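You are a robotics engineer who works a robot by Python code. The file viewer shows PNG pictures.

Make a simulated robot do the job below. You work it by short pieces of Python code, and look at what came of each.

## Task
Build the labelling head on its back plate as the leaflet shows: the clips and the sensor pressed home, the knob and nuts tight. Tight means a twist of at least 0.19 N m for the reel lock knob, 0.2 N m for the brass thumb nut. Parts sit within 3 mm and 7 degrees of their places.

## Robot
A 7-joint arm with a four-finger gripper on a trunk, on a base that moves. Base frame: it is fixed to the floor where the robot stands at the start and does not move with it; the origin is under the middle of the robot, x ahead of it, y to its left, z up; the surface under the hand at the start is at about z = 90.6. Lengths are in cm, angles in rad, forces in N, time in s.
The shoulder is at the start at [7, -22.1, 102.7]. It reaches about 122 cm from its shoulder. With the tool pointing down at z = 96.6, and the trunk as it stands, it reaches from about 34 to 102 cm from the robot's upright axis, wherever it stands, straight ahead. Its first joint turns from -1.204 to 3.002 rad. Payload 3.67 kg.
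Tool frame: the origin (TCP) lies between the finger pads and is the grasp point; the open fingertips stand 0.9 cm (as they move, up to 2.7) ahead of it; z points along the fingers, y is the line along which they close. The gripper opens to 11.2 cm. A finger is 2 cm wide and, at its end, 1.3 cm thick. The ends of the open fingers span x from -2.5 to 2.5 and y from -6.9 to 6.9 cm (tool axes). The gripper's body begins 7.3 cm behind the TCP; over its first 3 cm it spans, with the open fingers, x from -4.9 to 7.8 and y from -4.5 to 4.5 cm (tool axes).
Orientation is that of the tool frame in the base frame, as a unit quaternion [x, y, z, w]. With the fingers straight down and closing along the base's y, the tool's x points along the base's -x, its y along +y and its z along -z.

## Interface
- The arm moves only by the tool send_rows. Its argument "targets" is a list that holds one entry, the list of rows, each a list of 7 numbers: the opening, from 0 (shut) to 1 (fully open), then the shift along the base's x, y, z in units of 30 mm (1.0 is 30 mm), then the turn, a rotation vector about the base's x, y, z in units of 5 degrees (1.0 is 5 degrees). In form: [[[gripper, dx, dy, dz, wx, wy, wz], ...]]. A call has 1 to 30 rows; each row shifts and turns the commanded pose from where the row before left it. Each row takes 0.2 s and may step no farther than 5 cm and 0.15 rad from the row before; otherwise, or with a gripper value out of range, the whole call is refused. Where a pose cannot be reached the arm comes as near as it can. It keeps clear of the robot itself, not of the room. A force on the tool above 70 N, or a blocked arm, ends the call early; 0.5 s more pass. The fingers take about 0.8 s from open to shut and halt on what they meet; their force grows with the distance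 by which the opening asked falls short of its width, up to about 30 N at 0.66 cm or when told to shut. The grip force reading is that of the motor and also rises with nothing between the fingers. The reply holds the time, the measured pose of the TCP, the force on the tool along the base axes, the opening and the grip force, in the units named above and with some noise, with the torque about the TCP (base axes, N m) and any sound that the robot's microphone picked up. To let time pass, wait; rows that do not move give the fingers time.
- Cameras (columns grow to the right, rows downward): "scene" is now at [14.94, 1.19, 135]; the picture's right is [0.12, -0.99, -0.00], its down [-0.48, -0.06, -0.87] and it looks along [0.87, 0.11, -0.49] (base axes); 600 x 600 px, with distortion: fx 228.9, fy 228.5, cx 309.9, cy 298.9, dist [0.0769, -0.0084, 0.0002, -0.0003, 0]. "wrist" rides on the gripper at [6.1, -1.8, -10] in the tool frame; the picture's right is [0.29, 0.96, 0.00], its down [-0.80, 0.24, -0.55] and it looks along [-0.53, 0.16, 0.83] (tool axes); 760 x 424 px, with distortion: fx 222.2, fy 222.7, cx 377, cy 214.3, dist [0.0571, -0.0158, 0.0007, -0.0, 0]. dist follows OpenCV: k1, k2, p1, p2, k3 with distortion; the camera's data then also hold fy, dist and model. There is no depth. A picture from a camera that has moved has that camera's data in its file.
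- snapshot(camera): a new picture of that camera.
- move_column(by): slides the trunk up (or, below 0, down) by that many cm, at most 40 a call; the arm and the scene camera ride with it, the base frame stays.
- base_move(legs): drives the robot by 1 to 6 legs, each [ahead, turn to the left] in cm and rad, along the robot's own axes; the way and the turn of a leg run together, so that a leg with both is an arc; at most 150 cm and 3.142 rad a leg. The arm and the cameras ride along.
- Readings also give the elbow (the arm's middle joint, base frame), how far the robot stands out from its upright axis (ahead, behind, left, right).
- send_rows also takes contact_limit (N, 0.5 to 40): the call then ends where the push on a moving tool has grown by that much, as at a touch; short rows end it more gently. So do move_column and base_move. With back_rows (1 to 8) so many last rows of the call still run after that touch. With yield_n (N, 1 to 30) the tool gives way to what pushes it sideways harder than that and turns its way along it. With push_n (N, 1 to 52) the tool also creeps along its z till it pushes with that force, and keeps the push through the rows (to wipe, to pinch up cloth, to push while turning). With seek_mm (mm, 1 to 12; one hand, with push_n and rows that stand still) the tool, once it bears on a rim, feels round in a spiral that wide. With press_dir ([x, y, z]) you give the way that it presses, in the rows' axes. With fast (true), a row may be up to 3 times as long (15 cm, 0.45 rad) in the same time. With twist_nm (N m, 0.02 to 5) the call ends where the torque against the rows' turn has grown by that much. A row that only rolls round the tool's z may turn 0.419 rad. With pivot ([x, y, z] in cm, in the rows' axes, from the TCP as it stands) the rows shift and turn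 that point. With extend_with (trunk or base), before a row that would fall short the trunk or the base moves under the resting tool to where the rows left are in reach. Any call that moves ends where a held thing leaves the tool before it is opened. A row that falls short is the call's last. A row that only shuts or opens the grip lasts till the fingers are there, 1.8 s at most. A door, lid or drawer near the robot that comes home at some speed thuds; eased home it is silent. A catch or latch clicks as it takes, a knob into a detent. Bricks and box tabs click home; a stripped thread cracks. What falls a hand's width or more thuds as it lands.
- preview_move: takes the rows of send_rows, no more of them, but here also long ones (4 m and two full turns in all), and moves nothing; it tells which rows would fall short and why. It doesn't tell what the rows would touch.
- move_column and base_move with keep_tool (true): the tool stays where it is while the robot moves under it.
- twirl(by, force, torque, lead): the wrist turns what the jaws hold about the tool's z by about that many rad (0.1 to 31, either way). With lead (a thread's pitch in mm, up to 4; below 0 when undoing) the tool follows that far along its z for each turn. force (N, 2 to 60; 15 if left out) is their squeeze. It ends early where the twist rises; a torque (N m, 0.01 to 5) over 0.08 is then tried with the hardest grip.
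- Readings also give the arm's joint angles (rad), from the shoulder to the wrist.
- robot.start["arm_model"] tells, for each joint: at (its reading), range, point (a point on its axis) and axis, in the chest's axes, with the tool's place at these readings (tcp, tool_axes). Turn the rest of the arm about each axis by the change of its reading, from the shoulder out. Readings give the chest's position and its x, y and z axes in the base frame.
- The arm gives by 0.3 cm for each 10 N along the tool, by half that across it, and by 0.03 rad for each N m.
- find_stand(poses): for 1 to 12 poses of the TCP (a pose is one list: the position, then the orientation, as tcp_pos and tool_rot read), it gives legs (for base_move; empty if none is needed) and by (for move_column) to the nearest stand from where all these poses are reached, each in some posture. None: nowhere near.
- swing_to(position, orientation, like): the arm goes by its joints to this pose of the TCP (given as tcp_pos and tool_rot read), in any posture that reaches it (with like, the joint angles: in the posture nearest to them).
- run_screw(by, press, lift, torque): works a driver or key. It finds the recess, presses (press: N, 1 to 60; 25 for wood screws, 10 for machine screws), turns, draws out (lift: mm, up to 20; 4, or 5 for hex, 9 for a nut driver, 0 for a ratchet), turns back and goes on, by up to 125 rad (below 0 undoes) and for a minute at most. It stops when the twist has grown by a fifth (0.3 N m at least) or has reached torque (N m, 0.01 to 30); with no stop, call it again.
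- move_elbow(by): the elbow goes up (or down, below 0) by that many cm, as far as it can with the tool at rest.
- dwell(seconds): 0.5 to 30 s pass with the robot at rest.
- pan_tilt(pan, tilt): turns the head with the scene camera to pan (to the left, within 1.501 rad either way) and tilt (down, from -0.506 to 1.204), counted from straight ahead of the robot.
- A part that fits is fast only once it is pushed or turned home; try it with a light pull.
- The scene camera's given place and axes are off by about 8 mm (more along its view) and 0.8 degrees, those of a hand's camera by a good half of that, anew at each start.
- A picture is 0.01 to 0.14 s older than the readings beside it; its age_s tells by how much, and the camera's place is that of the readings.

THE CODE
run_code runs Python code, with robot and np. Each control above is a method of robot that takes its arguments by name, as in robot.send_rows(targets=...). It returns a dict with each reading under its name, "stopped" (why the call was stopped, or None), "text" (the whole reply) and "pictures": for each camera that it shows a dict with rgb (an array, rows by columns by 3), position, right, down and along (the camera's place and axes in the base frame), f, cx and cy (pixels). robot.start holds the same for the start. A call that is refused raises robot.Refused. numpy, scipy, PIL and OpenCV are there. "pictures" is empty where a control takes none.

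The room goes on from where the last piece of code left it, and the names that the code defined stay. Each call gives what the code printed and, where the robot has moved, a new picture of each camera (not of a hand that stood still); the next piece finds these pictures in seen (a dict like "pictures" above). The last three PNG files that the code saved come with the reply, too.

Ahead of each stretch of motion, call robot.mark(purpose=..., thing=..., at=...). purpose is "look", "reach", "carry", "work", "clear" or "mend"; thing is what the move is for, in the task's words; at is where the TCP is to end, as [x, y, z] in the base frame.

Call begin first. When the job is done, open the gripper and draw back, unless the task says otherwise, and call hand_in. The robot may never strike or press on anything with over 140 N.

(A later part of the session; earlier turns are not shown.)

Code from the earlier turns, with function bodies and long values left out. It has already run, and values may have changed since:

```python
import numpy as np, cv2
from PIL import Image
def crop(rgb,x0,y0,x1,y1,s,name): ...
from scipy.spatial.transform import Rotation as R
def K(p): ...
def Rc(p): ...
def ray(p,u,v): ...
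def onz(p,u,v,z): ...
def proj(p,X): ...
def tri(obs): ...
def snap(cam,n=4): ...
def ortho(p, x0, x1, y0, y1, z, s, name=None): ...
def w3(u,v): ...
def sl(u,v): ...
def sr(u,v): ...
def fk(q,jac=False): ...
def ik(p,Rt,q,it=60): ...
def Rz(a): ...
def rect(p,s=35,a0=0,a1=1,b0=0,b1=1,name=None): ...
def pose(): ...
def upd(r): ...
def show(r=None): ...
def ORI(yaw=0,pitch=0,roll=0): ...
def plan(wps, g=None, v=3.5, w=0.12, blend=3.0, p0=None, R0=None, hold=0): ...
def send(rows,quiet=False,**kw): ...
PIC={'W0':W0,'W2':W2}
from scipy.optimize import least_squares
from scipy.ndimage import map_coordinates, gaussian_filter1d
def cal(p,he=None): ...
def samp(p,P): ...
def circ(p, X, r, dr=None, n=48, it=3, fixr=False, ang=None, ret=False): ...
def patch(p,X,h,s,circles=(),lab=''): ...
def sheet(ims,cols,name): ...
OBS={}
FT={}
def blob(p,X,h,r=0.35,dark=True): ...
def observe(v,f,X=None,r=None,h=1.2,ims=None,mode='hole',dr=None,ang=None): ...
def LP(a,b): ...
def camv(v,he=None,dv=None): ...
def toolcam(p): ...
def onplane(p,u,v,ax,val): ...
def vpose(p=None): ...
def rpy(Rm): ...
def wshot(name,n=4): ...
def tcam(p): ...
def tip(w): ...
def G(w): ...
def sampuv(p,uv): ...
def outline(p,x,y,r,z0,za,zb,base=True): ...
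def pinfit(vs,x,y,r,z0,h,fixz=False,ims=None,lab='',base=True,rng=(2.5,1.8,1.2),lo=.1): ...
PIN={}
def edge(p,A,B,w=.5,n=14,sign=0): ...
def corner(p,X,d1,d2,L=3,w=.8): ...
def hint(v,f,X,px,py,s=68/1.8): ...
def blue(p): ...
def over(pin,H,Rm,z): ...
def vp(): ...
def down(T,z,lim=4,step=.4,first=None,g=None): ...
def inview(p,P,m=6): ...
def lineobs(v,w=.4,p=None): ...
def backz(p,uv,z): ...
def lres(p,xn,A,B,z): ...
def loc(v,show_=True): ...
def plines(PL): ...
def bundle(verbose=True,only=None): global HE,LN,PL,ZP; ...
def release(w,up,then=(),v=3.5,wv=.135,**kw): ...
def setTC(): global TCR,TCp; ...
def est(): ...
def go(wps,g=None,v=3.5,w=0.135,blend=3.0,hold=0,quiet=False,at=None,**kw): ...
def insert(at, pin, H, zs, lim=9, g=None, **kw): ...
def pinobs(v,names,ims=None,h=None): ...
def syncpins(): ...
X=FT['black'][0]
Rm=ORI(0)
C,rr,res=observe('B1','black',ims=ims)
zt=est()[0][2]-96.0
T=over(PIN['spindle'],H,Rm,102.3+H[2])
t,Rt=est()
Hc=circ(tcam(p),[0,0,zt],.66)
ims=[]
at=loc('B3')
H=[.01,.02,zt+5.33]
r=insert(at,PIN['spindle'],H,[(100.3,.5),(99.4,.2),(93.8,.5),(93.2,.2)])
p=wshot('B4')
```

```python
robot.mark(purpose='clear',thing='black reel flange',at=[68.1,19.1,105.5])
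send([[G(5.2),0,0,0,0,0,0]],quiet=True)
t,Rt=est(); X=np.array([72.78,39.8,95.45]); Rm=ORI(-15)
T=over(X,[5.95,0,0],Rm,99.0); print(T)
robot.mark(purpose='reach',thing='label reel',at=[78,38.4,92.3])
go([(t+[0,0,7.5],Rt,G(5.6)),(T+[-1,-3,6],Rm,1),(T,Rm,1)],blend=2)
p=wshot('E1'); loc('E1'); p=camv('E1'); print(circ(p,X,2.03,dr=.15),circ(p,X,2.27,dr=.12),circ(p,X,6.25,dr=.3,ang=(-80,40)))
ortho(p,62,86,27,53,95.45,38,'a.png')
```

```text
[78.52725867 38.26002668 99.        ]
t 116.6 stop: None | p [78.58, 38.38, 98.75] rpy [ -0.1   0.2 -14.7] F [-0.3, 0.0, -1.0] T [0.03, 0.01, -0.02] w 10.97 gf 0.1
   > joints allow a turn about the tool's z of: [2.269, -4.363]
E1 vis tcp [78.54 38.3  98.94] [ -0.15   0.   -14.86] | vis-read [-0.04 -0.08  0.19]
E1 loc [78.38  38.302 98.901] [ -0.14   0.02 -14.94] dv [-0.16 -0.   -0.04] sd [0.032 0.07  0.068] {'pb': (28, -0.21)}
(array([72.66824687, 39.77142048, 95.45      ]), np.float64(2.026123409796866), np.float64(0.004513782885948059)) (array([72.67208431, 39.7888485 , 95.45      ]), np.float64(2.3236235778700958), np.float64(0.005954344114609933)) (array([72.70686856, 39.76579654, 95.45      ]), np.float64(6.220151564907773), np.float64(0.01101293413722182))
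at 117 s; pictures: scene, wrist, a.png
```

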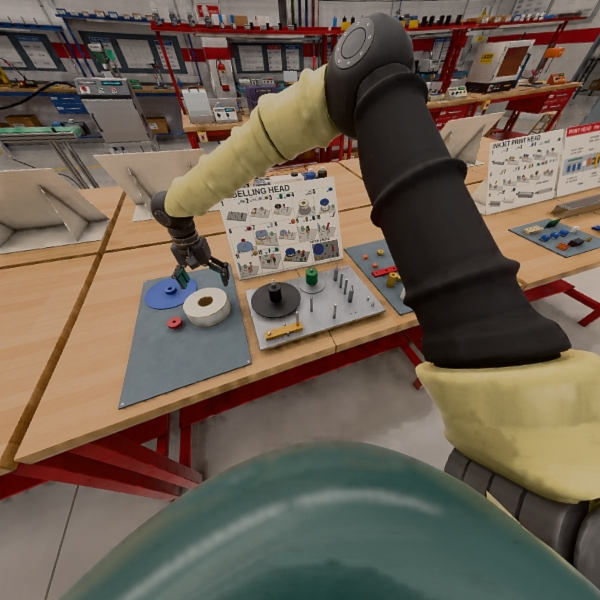

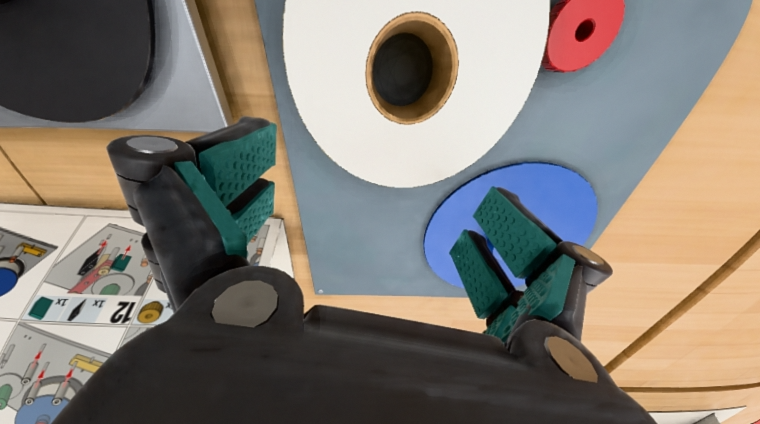

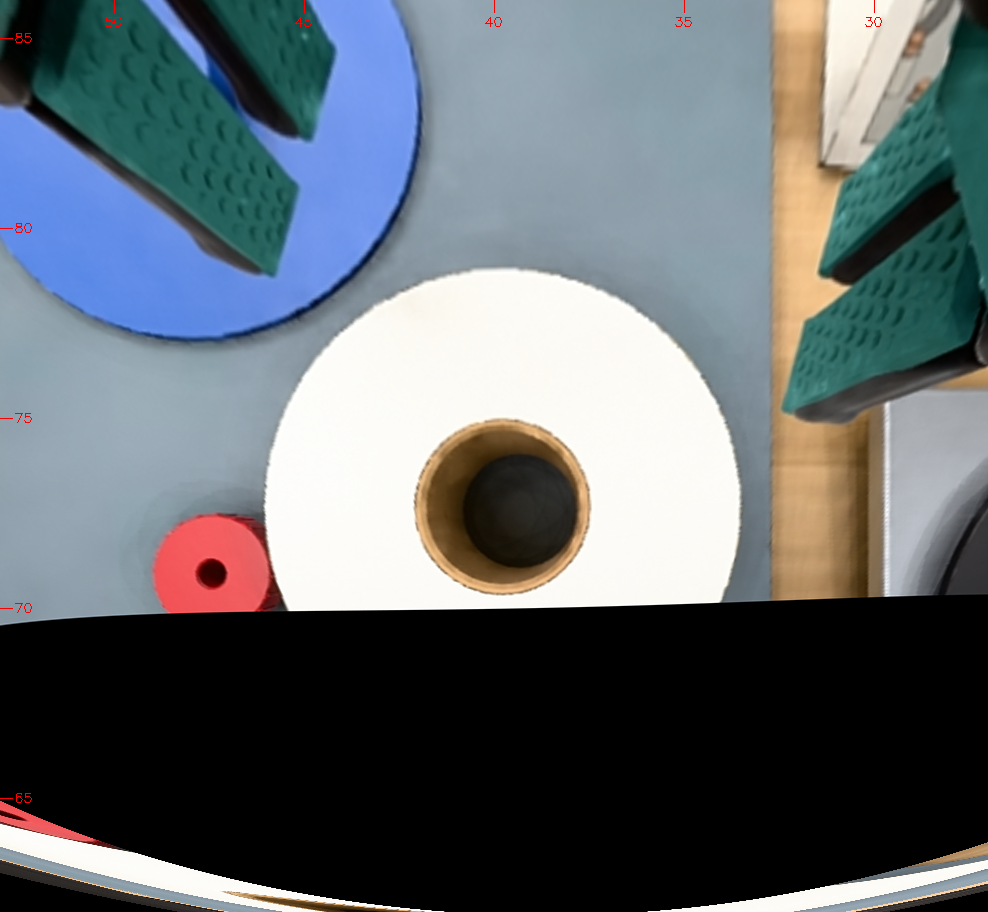

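```python
X=np.array([72.68,39.78,95.45]); at=loc('E1',False); T=over(X,[5.95,0,0],Rm,92.35)
r=go([(T,Rm,1)],v=1.5,contact_limit=4,at=at)
assert not r['stopped']
p=wshot('E2'); zt=est()[0][2]-95.45; print(zt,circ(tcam(p),[5.95,0,zt],2.03,dr=.2,ang=(110,250)),circ(tcam(p),[5.95,0,zt],6.22,dr=.3,ang=(130,230)))
d=Rm@[1,0,0]
r=send([[1,*(d*.15/3),0,0,0]]*5,contact_limit=2.5)
p=wshot('E3'); print(circ(tcam(p),[5.3,0,zt],2.03,dr=.3,ang=(110,250)),circ(tcam(p),[5.3,0,zt],6.22,dr=.3,ang=(130,230)))
```

```text
t 119.5 stop: None | p [78.53, 38.22, 92.36] rpy [ -0.    0.1 -14.7] F [0.5, -0.6, -0.3] T [-0.03, -0.03, 0.02] w 10.97 gf 0.0
   > joints allow a turn about the tool's z of: [2.269, -4.363]
E2 vis tcp [78.57 38.26 92.17] [-1.000e-02  9.000e-02 -1.479e+01] | vis-read [ 0.04  0.04 -0.19]
-3.1853395952955026 (array([ 5.90001703,  0.01622087, -3.1853396 ]), np.float64(1.9906811832550788), np.float64(0.0030232157195841936)) (array([ 5.93667117,  0.04495907, -3.1853396 ]), np.float64(6.1944279122153585), np.float64(0.00834862541032999))
t 120.9 stop: None | p [77.96, 38.42, 92.42] rpy [  0.    0.  -14.8] F [1.4, 0.2, 0.3] T [-0.06, 0.08, 0.02] w 11.05 gf 0.2
   > joints allow a turn about the tool's z of: [2.269, -4.363]
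E3 vis tcp [77.75 38.38 92.31] [ -0.14   0.06 -14.84] | vis-read [-0.21 -0.04 -0.11]
(array([ 4.96242557, -0.17458043, -3.1853396 ]), np.float64(2.0103806811770206), np.float64(0.02408988892866404)) (array([ 5.2649752 ,  0.00810647, -3.1853396 ]), np.float64(6.172358571330568), np.float64(0.007850227582160585))
at 121 s; pictures: scene, wrist
```

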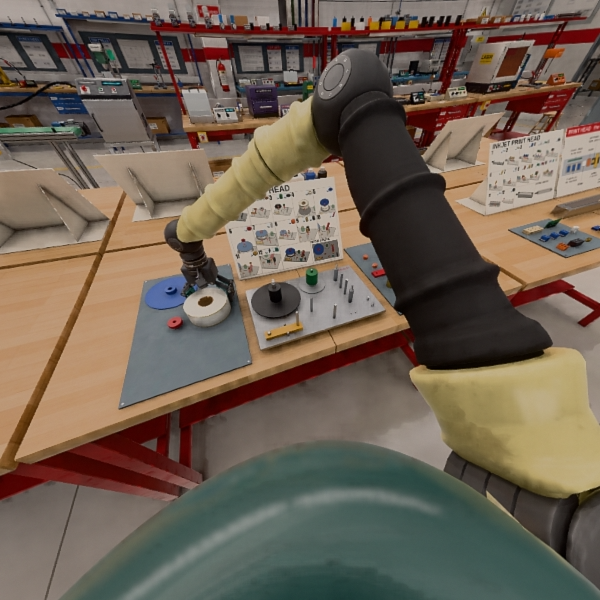

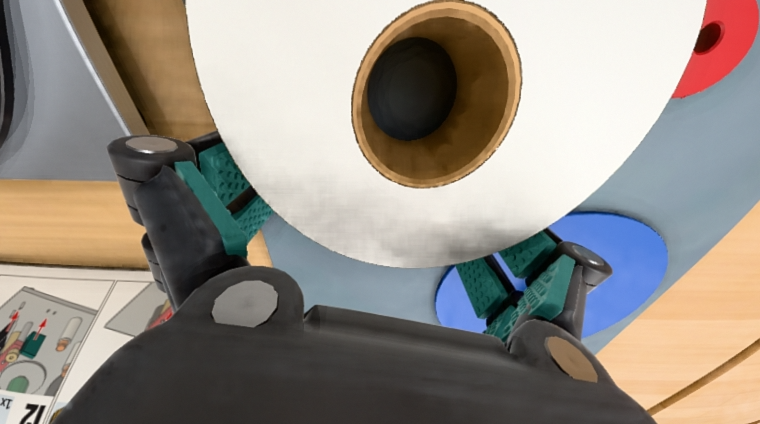

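```python
def reelpos(name,z=None):
    p=wshot(name,2); z=zt if z is None else z; t=tcam(p)
    a=circ(t,[RP[0],RP[1],z],6.19,dr=.45,ang=(120,240),it=4); b=circ(t,[a[0][0],a[0][1],z],2.3,dr=.12,ang=(90,270),it=3)
    print('  rim',a[0].round(3),round(a[1],3),'core',b[0].round(3),round(b[1],3)); RP[:2]=a[0][:2]; return p
RP=np.array([5.27,0.])
r=send([[G(10.1),0,0,0,0,0,0]]); reelpos('E4')
r=send([[G(10.1),0,0,0,0,0,0]]*3); reelpos('E5')
```

```text
t 121.7 stop: None | p [77.93, 38.4, 92.44] rpy [  0.1   0.1 -14.9] F [0.6, 0.2, 0.6] T [-0.26, 0.04, 0.03] w 10.9 gf 29.6
   > mean force: [0.28, 0.3, 1.15]
   > joints allow a turn about the tool's z of: [2.269, -4.363]
E4 vis tcp [77.74 38.48 92.48] [ -0.04   0.13 -14.87] | vis-read [-0.19  0.08  0.04]
  rim [ 5.209 -0.057 -3.185] 6.119 core [ 5.173 -0.051 -3.185] 2.271
t 122.3 stop: None | p [77.72, 38.43, 92.5] rpy [ -0.    0.1 -14.7] F [0.0, -0.7, 1.5] T [-0.26, 0.11, 0.01] w 10.9 gf 29.4
   > mean force: [0.06, -0.94, 1.09]
   > joints allow a turn about the tool's z of: [2.269, -4.363]
E5 vis tcp [77.7  38.5  92.48] [ -0.04   0.15 -14.82] | vis-read [-0.02  0.07 -0.02]
  rim [ 5.203 -0.064 -3.185] 6.103 core [ 5.182 -0.052 -3.185] 2.269
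at 122 s; pictures: scene, wrist
```

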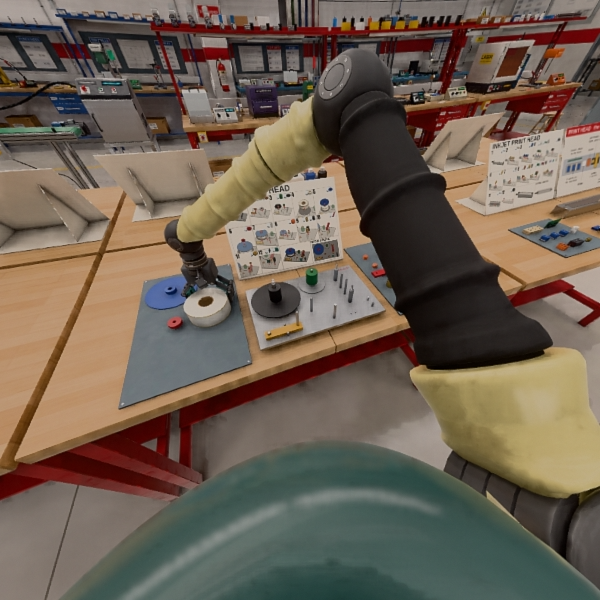

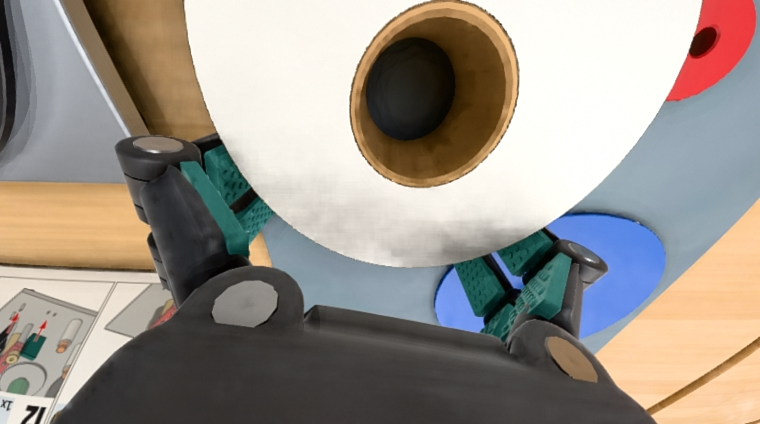

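```python
robot.mark(purpose='carry',thing='label reel',at=[73.3,19.1,95.4])
g=G(9.6)
r=send([[g,0,0,.3/3,0,0,0]]*3+[[g,0,0,0,0,0,0]]*3); p=reelpos('E6')
def reelfit(p):
    # 3D pose of the reel in the tool: top rim, core edge and the bore's bottom edge
    t=tcam(p); a=circ(t,[RP[0],RP[1],zt],6.12,dr=.3,ang=(105,255),ret=True); b=circ(t,[a[0][0],a[0][1],zt],2.28,dr=.12,n=60,ang=(60,300),ret=True)
    c=circ(t,[a[0][0],a[0][1],zt+4.8],2.0,dr=.3,n=60,ret=True)
    print('  top',b[0].round(3),round(b[1],3),'rim',a[0].round(3),round(a[1],3),'bottom',c[0].round(3),round(c[1],3),round(c[2],3)); return a,b,c
reelfit(PIC['E5']); reelfit(p)
r=upd(robot.dwell(seconds=1.5)); show(); p=reelpos('E7'); reelfit(p)
```

```text
t 123.7 stop: None | p [77.8, 38.51, 93.16] rpy [  0.1  -0.1 -14.9] F [-1.4, 0.2, -2.1] T [0.01, -0.02, -0.04] w 10.9 gf 28.2
   > mean force: [-0.1, 0.05, -2.92]
   > joints allow a turn about the tool's z of: [2.269, -4.363]
E6 vis tcp [77.82 38.41 93.06] [  0.07  -0.06 -14.95] | vis-read [ 0.02 -0.1  -0.1 ]
  rim [ 5.103 -0.043 -3.185] 5.911 core [ 4.807 -0.01  -3.185] 2.037
  top [ 5.183 -0.052 -3.185] 2.271 rim [ 5.195 -0.059 -3.185] 6.098 bottom [ 5.172 -0.059  1.615] 2.013 0.006
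  top [ 5.19  -0.129 -3.185] 2.247 rim [ 5.092 -0.057 -3.185] 5.907 bottom [ 5.115 -0.086  1.615] 1.976 0.009
t 125.2 stop: None | p [77.82, 38.49, 93.14] rpy [  0.2  -0.1 -15.1] F [-0.4, 0.4, -2.6] T [0.01, -0.05, 0.02] w 10.9 gf 28.6
   > mean force: [-0.62, 0.39, -2.71]
E7 vis tcp [77.84 38.38 93.04] [  0.11  -0.07 -15.  ] | vis-read [ 0.02 -0.11 -0.1 ]
  rim [ 5.096 -0.045 -3.185] 5.91 core [ 4.85   0.045 -3.185] 2.133
  top [ 5.053 -0.106 -3.185] 2.261 rim [ 5.096 -0.057 -3.185] 5.911 bottom [ 5.12  -0.086  1.615] 1.977 0.008
at 125 s; pictures: scene, wrist
```

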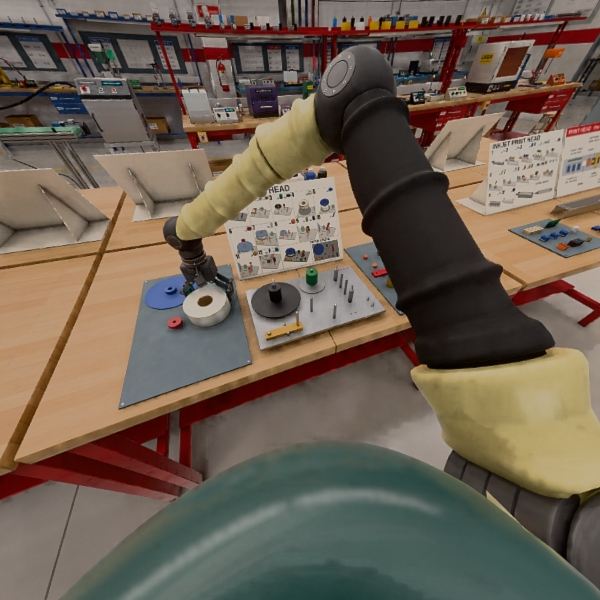

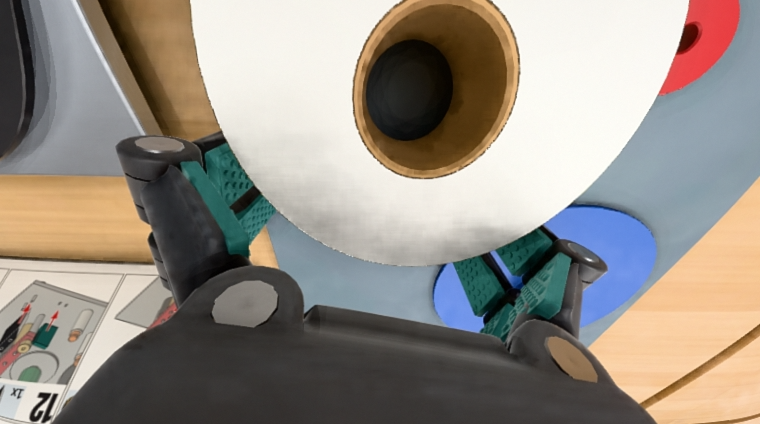

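```python
def ring(th,r,h,a):
    M=R.from_rotvec([th[3],th[4],0]).as_matrix(); return th[:3]+(M@np.stack([r*np.cos(a),r*np.sin(a),np.full(len(a),h)])).T,(M@np.stack([np.cos(a),np.sin(a),0*a])).T
RR=[6.22,2.32,2.03,4.8]
def reel3(p,th,free=False,draw=None,ws=(9,5,3,2)):
    t=tcam(p); th=np.array(th,float); rr=np.array(RR)
    A=[np.radians(np.linspace(70,290,70)),np.radians(np.linspace(0,360,60)),np.radians(np.linspace(0,360,50))]
    def pts(th,rr): return [ring(th,rr[0],0,A[0]),ring(th,rr[1],0,A[1]),ring(th,rr[2],rr[3],A[2])]
    for w in ws:
        E=[]
        for k,(P,N) in enumerate(pts(th,rr)):
            ok=inview(t,P,w+2); uv=proj(t,P); n=proj(t,P+.01*N)-uv; n/=np.linalg.norm(n,axis=1)[:,None]
            s=np.linspace(-w,w,41); I=sampuv(t,uv[:,None]+n[:,None]*s[None,:,None]); ch=I[...,2] if k<2 else I[...,0]
            g=gaussian_filter1d(ch,1.2,axis=1,order=1,mode='nearest')*(-1 if k==0 else 1); j=g.argmax(1)
            wt=ok*np.clip(g.max(1)/(s[1]-s[0])/(20 if k<2 else 8),0,1)*((j>0)&(j<40)); E.append((uv+n*s[j][:,None],n,wt))
        def fun(x):
            r2=np.r_[x[5:],4.8] if free else rr; t2=np.r_[x[:2],th[2],x[3:5]] if free else x[:5]
            return np.concatenate([((proj(t,P)-e)*n).sum(1)*wt for (P,N),(e,n,wt) in zip(pts(t2,r2),E)])
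        s=least_squares(fun,np.r_[th,rr[:3]] if free else th,loss='cauchy',f_scale=.4 if w<4 else 1.5)
        if free: rr=np.r_[s.x[5:],4.8]; th=np.r_[s.x[:2],th[2],s.x[3:5]]
        else: th=s.x
    print('top centre',th[:3].round(3),'tilt deg',np.degrees(th[3:5]).round(2),'bottom',ring(th,0,4.8,np.zeros(1))[0][0].round(3),'rr',rr.round(3),'res',np.median(np.abs(s.fun[s.fun!=0])).round(2))
    if draw:
        im=cv2.resize(p['rgb'],None,fx=2,fy=2,interpolation=cv2.INTER_CUBIC)
        for P,N in pts(th,rr):
            for u in proj(t,P[inview(t,P)]): cv2.circle(im,(int(2*u[0]+1),int(2*u[1]+1)),1,(255,0,255),-1)
        Image.fromarray(im).save(draw)
    return th,rr
th,rr=reel3(PIC['E2'],[5.92,0,-3.12,0,0],True); RR=list(rr)
th3,_=reel3(PIC['E3'],[5.25,0,-3.1,0,0],draw='b.png')
th5,_=reel3(PIC['E5'],[5.2,0,-3.05,0,0])
th6,_=reel3(PIC['E6'],[5.4,0,-2.8,0,-.06]); th7,_=reel3(PIC['E7'],th6,draw='a.png')
```

```text
top centre [ 5.904  0.07  -3.12 ] tilt deg [-0.   -0.05] bottom [5.9  0.07 1.68] rr [6.226 2.321 2.037 4.8  ] res 0.18
top centre [ 5.181  0.037 -3.068] tilt deg [-0.02  0.06] bottom [5.186 0.039 1.732] rr [6.226 2.321 2.037 4.8  ] res 0.18
top centre [ 5.173 -0.011 -3.035] tilt deg [ 0.11 -0.09] bottom [ 5.165 -0.02   1.765] rr [6.226 2.321 2.037 4.8  ] res 0.2
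top centre [ 5.472 -0.015 -2.807] tilt deg [ 0.08 -4.24] bottom [ 5.117 -0.022  1.98 ] rr [6.226 2.321 2.037 4.8  ] res 0.16
top centre [ 5.467 -0.015 -2.811] tilt deg [ 0.08 -4.14] bottom [ 5.12  -0.022  1.977] rr [6.226 2.321 2.037 4.8  ] res 0.17
at 125 s; pictures: b.png, a.png
```

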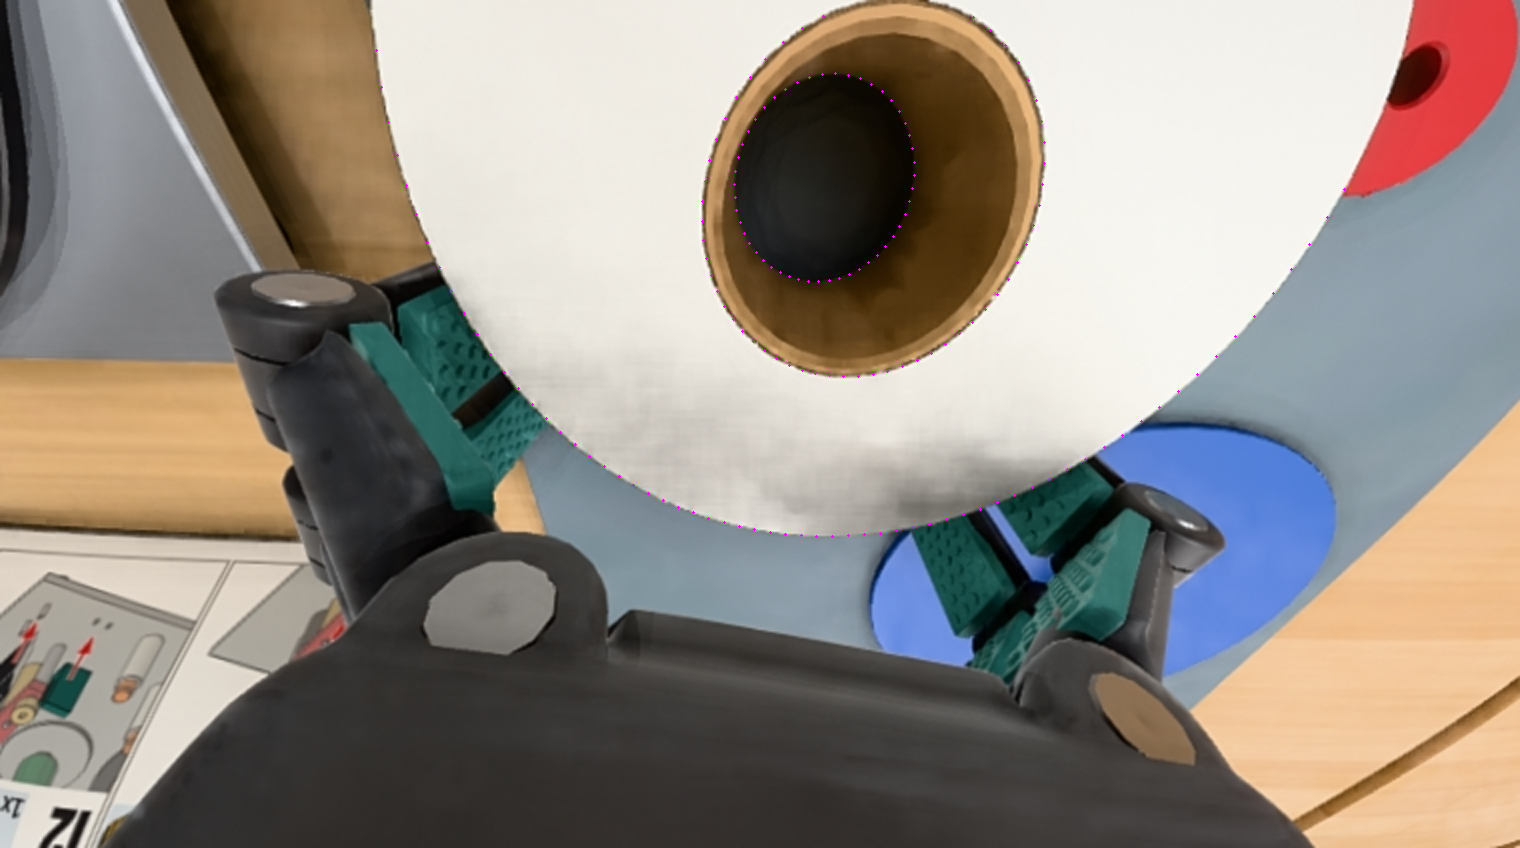

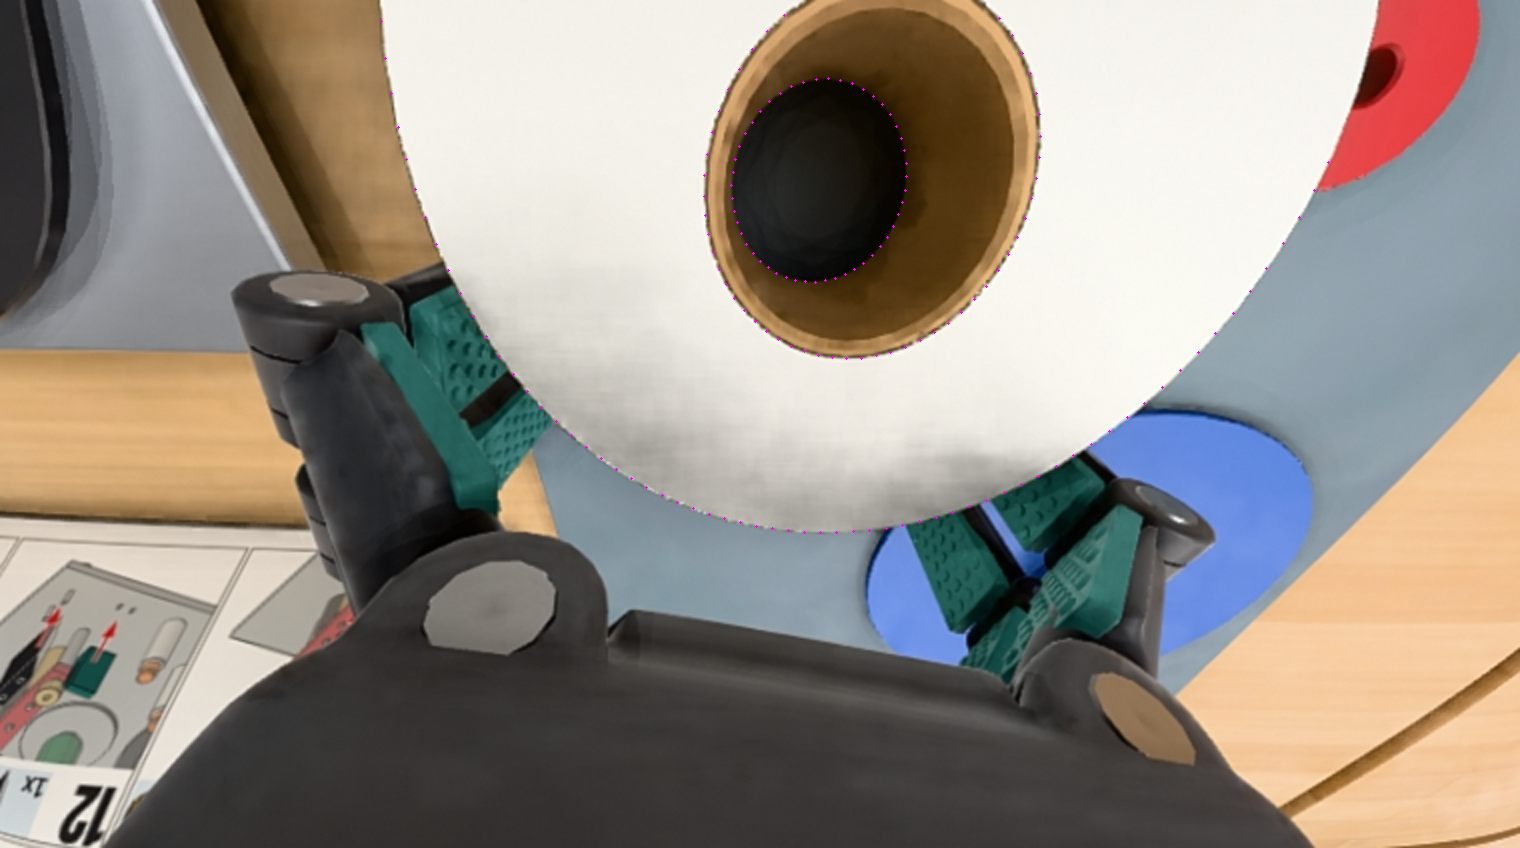

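```python
t=tcam(PIC['R1'])
for (u,v),x in [((1300,313),2.47),((1430,430),2.47),((1558,548),2.47),((1222,432),.5),((1310,550),.5),((1400,672),.5),((1188,485),-.5),((1127,578),-2.47),((412,55),2.47),((250,120),2.47),((150,170),2.47)]:
    print((u,v),onplane(t,170+(u+.5)/4-.5,110+(v+.5)/4-.5,0,x).round(2))
def draw3(p,segs,name,box,s):
    t=tcam(p); im=np.array(crop(p['rgb'],*box,s,name))
    for A,B in segs:
        for f in np.linspace(0,1,14):
            u=(proj(t,np.array(A)*(1-f)+np.array(B)*f)[0]+.5-box[:2])*s-.5; cv2.circle(im,(int(u[0]),int(u[1])),2,(255,0,255),-1)
    Image.fromarray(im).save(name)
segs=[((x,y,.6),(x,y,-3.9)) for x in(2.47,.5,-.5,-2.47) for y in(5.6,-5.6)]
draw3(PIC['R1'],segs,'a.png',np.array([440,170,630,360]),6); draw3(PIC['R1'],segs,'b.png',np.array([90,100,290,280]),6)
```

```text
(1300, 313) [2.47 5.53 0.51]
(1430, 430) [ 2.47  5.77 -2.07]
(1558, 548) [ 2.47  5.88 -3.87]
(1222, 432) [0.5  5.58 0.57]
(1310, 550) [ 0.5   5.74 -1.85]
(1400, 672) [ 0.5   5.84 -3.65]
(1188, 485) [-0.5   5.61  0.59]
(1127, 578) [-2.47  5.61  0.6 ]
(412, 55) [ 2.47 -5.61  0.59]
(250, 120) [ 2.47 -5.84 -2.27]
(150, 170) [ 2.47 -5.84 -3.57]
at 125 s; pictures: a.png, b.png
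```

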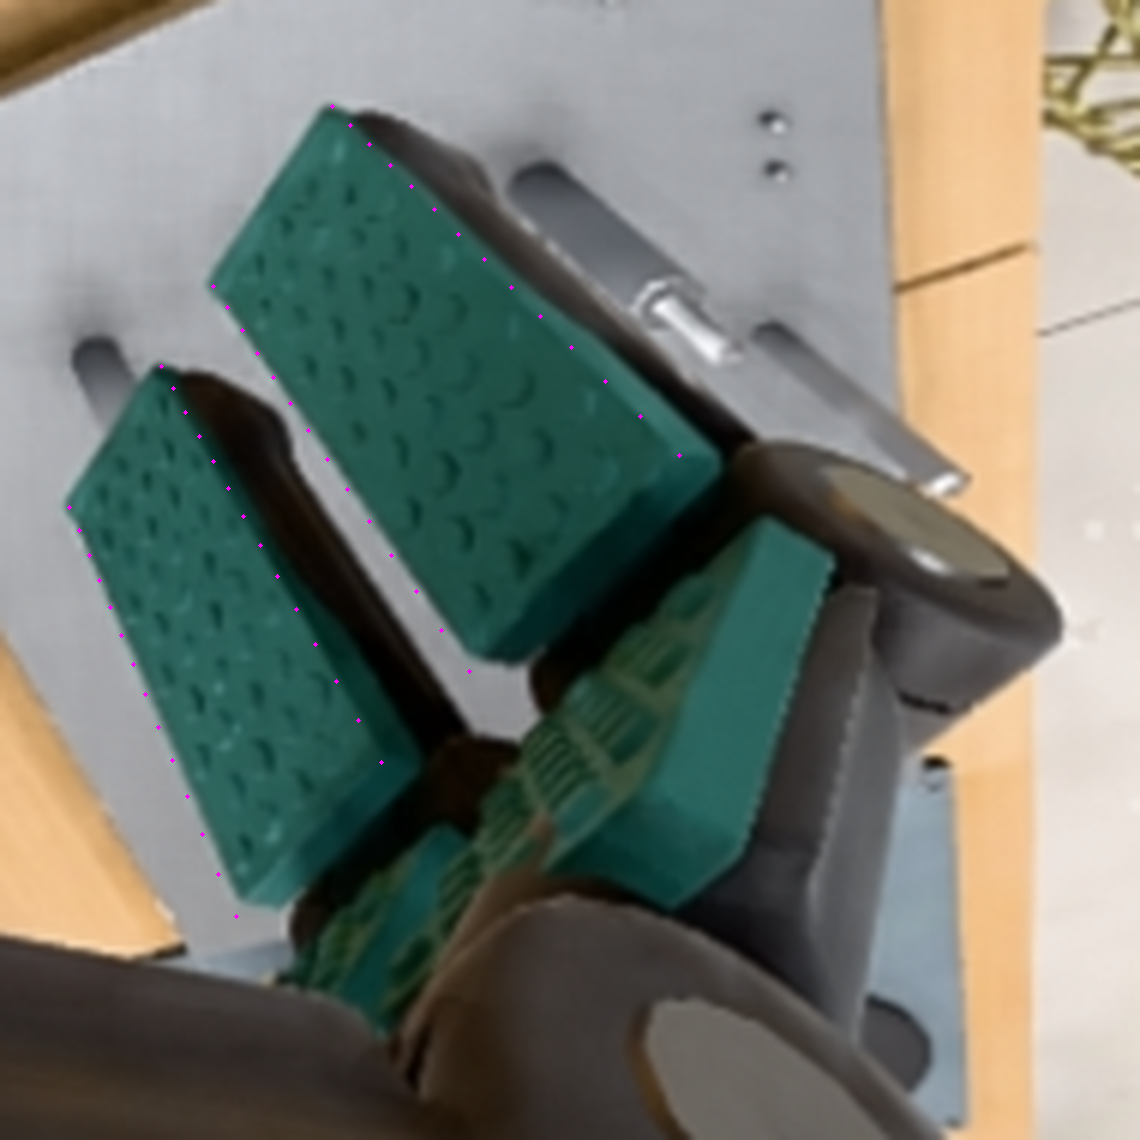

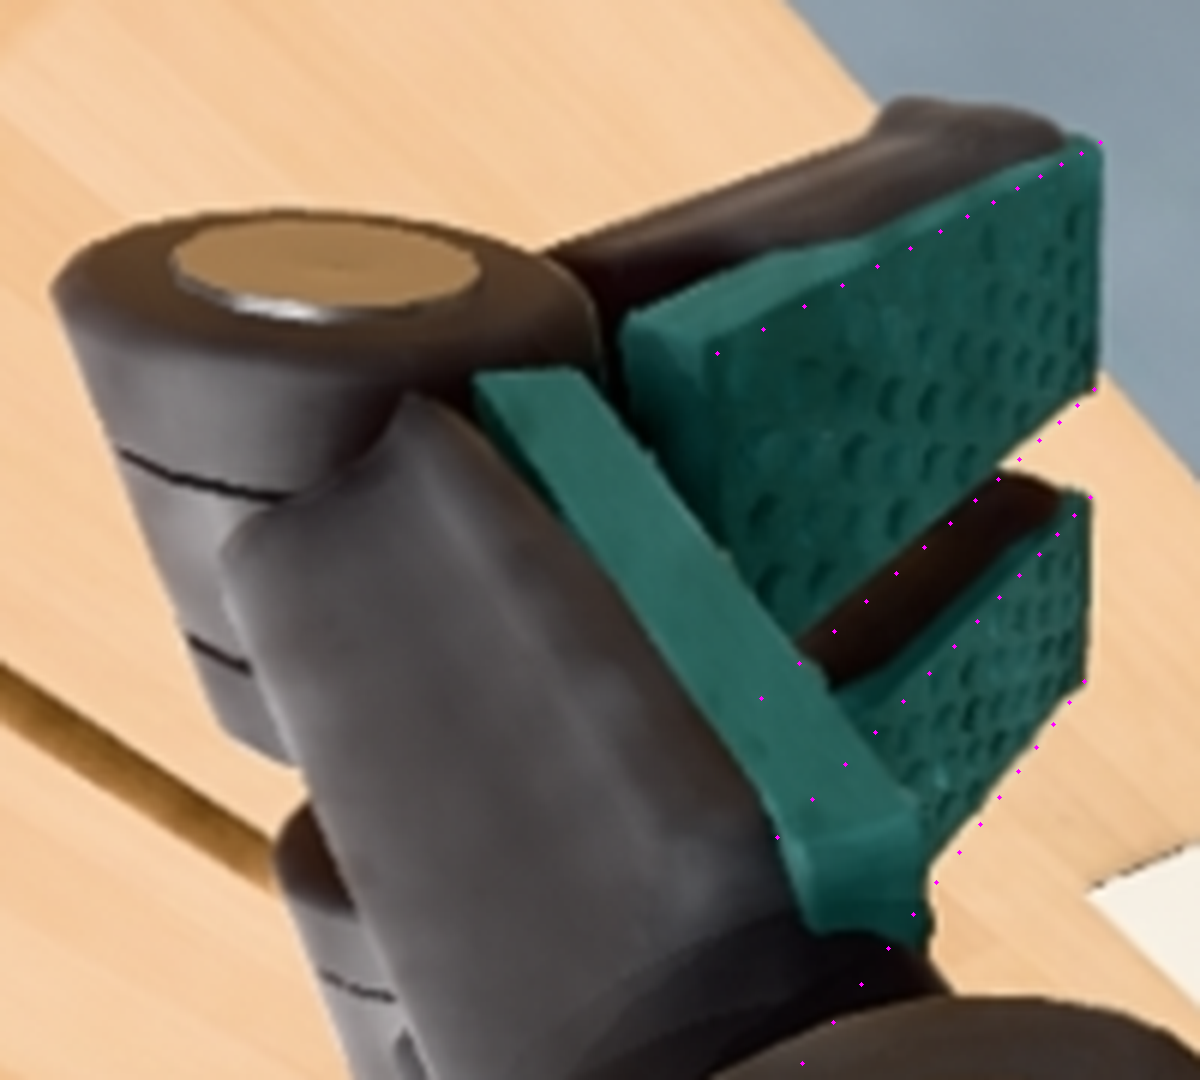

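```python
robot.mark(purpose='mend',thing='label reel',at=[78,38.4,92.8])
r=send([[g,0,0,-.3/3,0,0,0]]*3+[[1,0,0,0,0,0,0]],quiet=True); r=send([[1,0,0,0,0,0,0]])
p=wshot('E8'); th8,_=reel3(p,[5.17,0,-3.1,0,0]); t,Rt=est(); Xr=t+Rt@th8[:3]; print('reel',Xr)
Rm=ORI(-15,8); dh=Rz(np.radians(-15))@[-1,0,0]; T=Xr-dh*5.85; T[2]=Xr[2]-2.63
go([(T,Rm,1)],v=.4,w=.05,contact_limit=5)
r=send([[1,*(dh*.15/3),0,0,0]]*4,contact_limit=2.5)
p=wshot('E9'); t,Rt=est(); th9,_=reel3(p,np.r_[Rt.T@(Xr-t),0,-np.radians(8)]); print(t+Rt@th9[:3],np.linalg.norm((Rt@th9[:3])[:2]))
```

```text
t 126.5 stop: None | p [77.77, 38.44, 92.5] rpy [  0.1  -0.1 -15.1] F [1.0, -0.2, -0.1] T [-0.05, 0.0, -0.03] w 11.19 gf 0.1
   > mean force: [-0.28, 0.05, 0.21]
   > joints allow a turn about the tool's z of: [2.269, -4.363]
E8 vis tcp [77.93 38.36 92.23] [  0.1   -0.07 -14.99] | vis-read [ 0.16 -0.08 -0.27]
top centre [ 5.220e+00 -5.000e-03 -3.152e+00] tilt deg [0.13 0.16] bottom [ 5.233 -0.016  1.648] rr [6.226 2.321 2.037 4.8  ] res 0.19
reel [72.79963935 39.73995399 95.51034273]
t 128.0 stop: None | p [78.4, 38.22, 92.92] rpy [ -0.   -7.8 -15.1] F [-0.6, -0.3, 0.0] T [-0.02, 0.02, -0.01] w 11.19 gf 0.1
   > joints allow a turn about the tool's z of: [2.094, -4.538]
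t 129.1 stop: None | p [77.83, 38.45, 92.94] rpy [ -0.   -7.8 -15.1] F [0.1, 0.8, 0.1] T [-0.04, 0.02, -0.02] w 11.19 gf 0.1
   > joints allow a turn about the tool's z of: [2.094, -4.538]
E9 vis tcp [77.78 38.44 92.9 ] [ -0.03  -7.85 -14.96] | vis-read [-0.05 -0.01 -0.04]
top centre [ 4.939 -0.072 -2.987] tilt deg [  1.38 -15.56] bottom [ 3.652 -0.186  1.636] rr [6.226 2.321 2.037 4.8  ] res 0.21
[72.66538453 39.74422662 95.20320676] 5.301322160111892
at 129 s; pictures: scene, wrist
```

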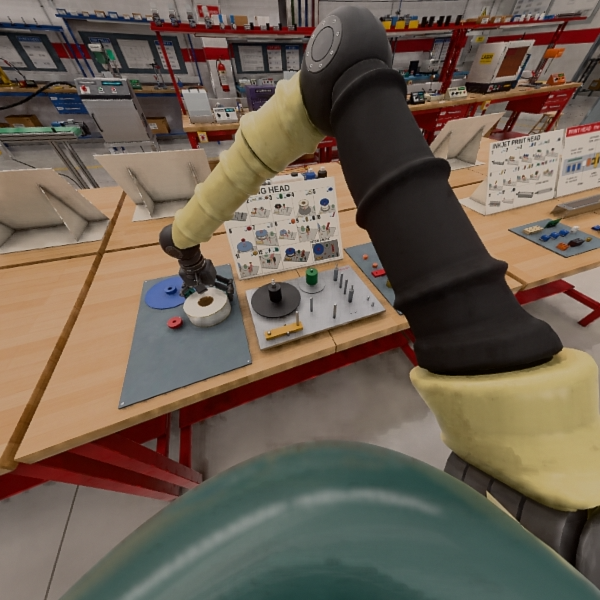

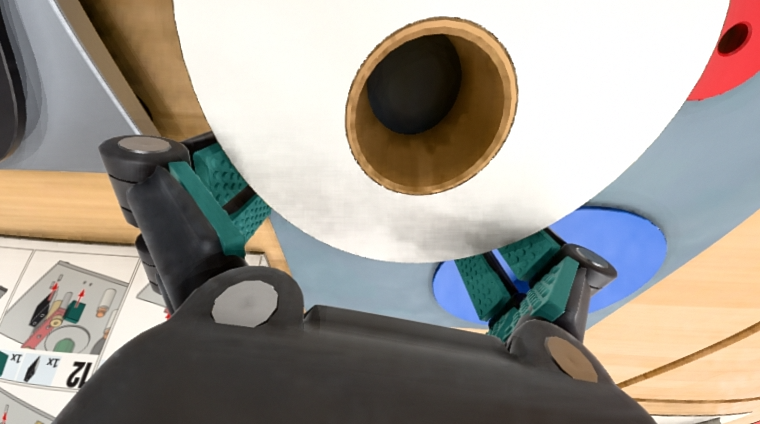

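```python
th9,_=reel3(p,np.r_[Rt.T@(Xr-t),0,np.radians(8)]); print(t+Rt@th9[:3],np.linalg.norm((Rt@th9[:3])[:2]))
r=send([[1,*(dh*.12/3),0,0,0]]*3,contact_limit=2.5)
p=wshot('E10'); th10,_=reel3(p,th9-[.25,0,0,0,0])
```

```text
top centre [ 4.806 -0.045 -3.296] tilt deg [-0.11  7.9 ] bottom [ 5.466 -0.036  1.459] rr [6.226 2.321 2.037 4.8  ] res 0.18
[72.75917963 39.74733839 95.52777568] 5.211220714982497
t 130.0 stop: None | p [77.59, 38.4, 92.7] rpy [ -0.   -7.8 -15. ] F [0.9, -0.9, 0.3] T [0.06, 0.02, -0.01] w 11.19 gf 0.1
   > joints allow a turn about the tool's z of: [1.92, -4.538]
E10 vis tcp [77.53 38.51 92.85] [ -0.11  -7.69 -14.94] | vis-read [-0.06  0.11  0.15]
top centre [ 4.576  0.012 -3.318] tilt deg [-0.1   7.89] bottom [5.234 0.021 1.437] rr [6.226 2.321 2.037 4.8  ] res 0.2
at 130 s; pictures: scene, wrist
```

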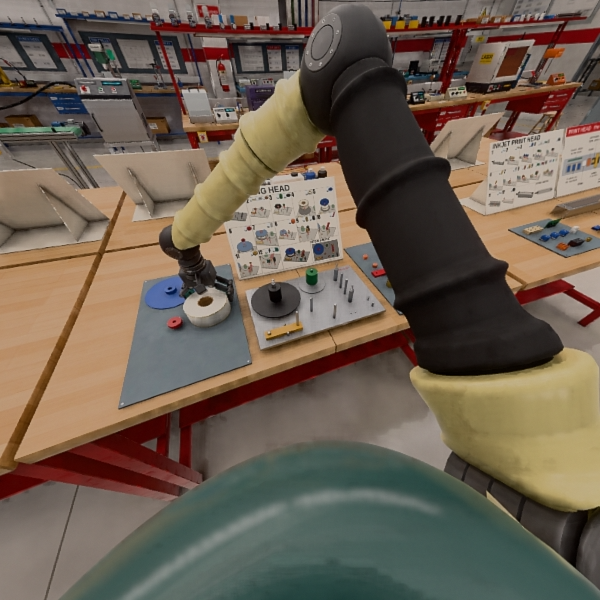

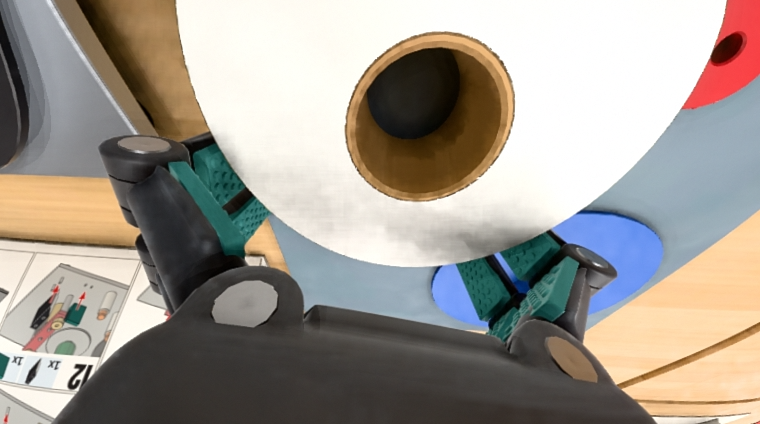

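```python
g=G(9.8)
r=send([[g,0,0,0,0,0,0]]*2); p=wshot('E11'); th11,_=reel3(p,th10)
robot.mark(purpose='carry',thing='label reel',at=[73.3,19.1,95.8])
r=send([[g,0,0,.4/3,0,0,0]]*4+[[g,0,0,0,0,0,0]]*3); p=wshot('E12'); th12,_=reel3(p,th11,draw='a.png')
```

```text
t 130.8 stop: None | p [77.59, 38.39, 92.73] rpy [ -0.2  -7.7 -14.7] F [0.0, 1.8, -0.3] T [-0.07, -0.14, -0.03] w 11.19 gf 30.1
   > mean force: [-0.19, -0.71, 0.3]
   > joints allow a turn about the tool's z of: [1.92, -4.538]
E11 vis tcp [77.53 38.5  92.86] [ -0.13  -7.61 -14.89] | vis-read [-0.06  0.11  0.13]
top centre [ 4.551  0.022 -3.293] tilt deg [-0.09  7.81] bottom [5.203 0.03  1.462] rr [6.226 2.321 2.037 4.8  ] res 0.19
t 132.3 stop: None | p [77.47, 38.53, 94.45] rpy [ -0.2  -8.1 -14.8] F [0.2, 0.0, -4.4] T [-0.06, -0.2, 0.01] w 11.17 gf 29.9
   > mean force: [-0.23, 0.15, -3.97]
   > joints allow a turn about the tool's z of: [2.094, -4.538]
E12 vis tcp [77.46 38.49 94.38] [ -0.06  -8.   -14.95] | vis-read [-0.01 -0.04 -0.07]
top centre [ 4.571  0.021 -3.193] tilt deg [-0.08  5.59] bottom [5.039 0.028 1.584] rr [6.226 2.321 2.037 4.8  ] res 0.18
at 132 s; pictures: scene, wrist, a.png
```

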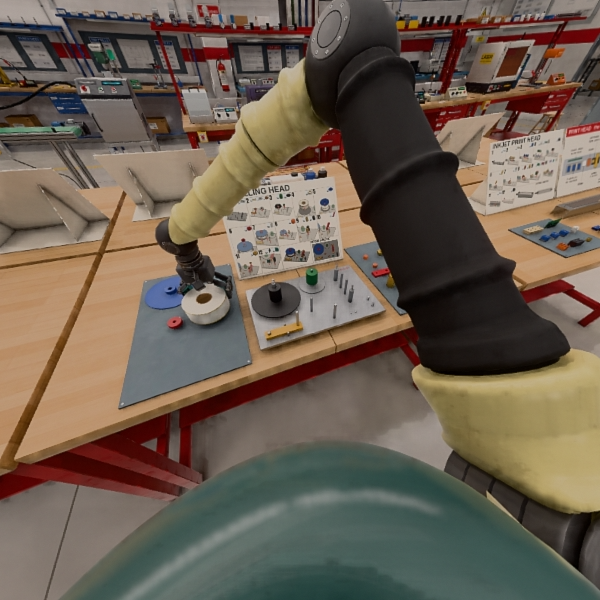

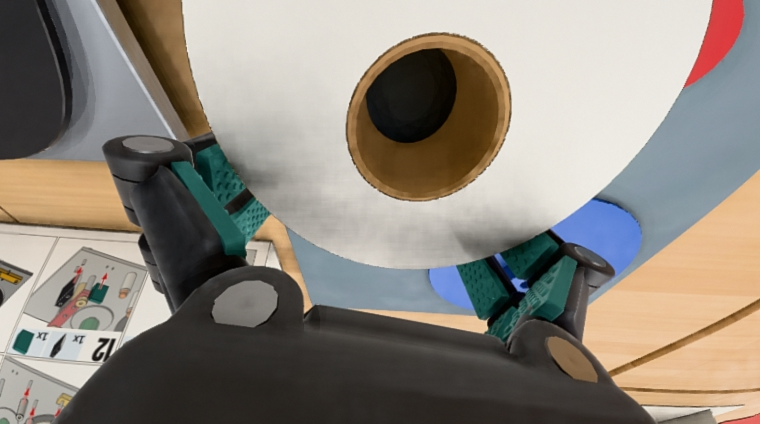

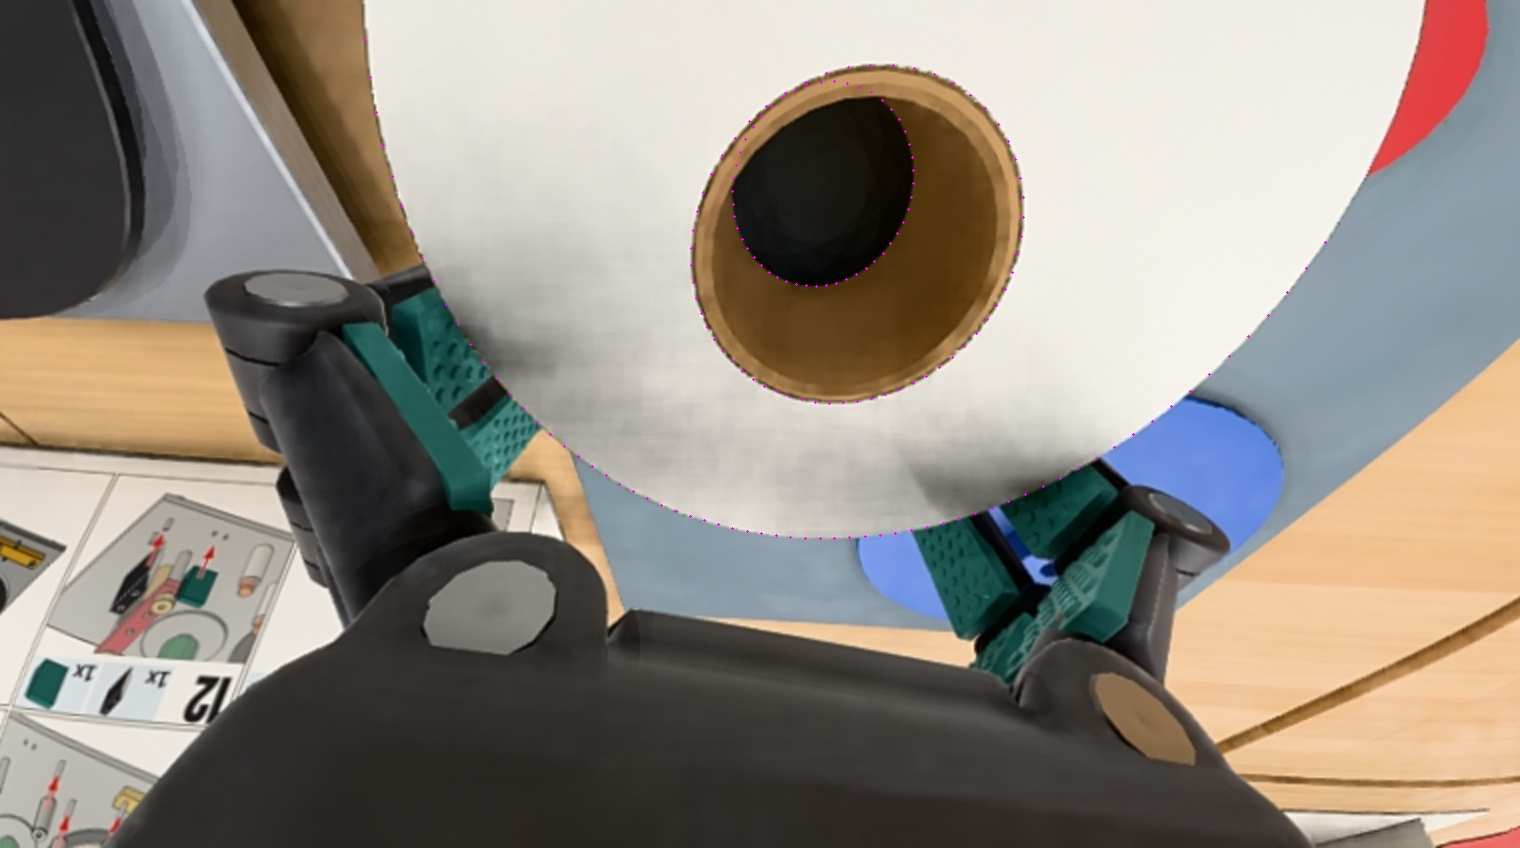

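```python
r=upd(robot.dwell(seconds=2)); show(); p=wshot('E13'); th13,_=reel3(p,th12)
```

```text
t 134.3 stop: None | p [77.47, 38.52, 94.44] rpy [ -0.2  -8.  -14.8] F [0.5, 0.1, -5.2] T [-0.08, -0.2, -0.01] w 11.17 gf 29.9
   > mean force: [0.11, -0.06, -4.31]
E13 vis tcp [77.46 38.49 94.36] [ -0.06  -8.   -14.95] | vis-read [-0.01 -0.03 -0.08]
top centre [ 4.573  0.022 -3.192] tilt deg [-0.07  5.56] bottom [5.038 0.027 1.585] rr [6.226 2.321 2.037 4.8  ] res 0.2
at 134 s; pictures: scene, wrist
```

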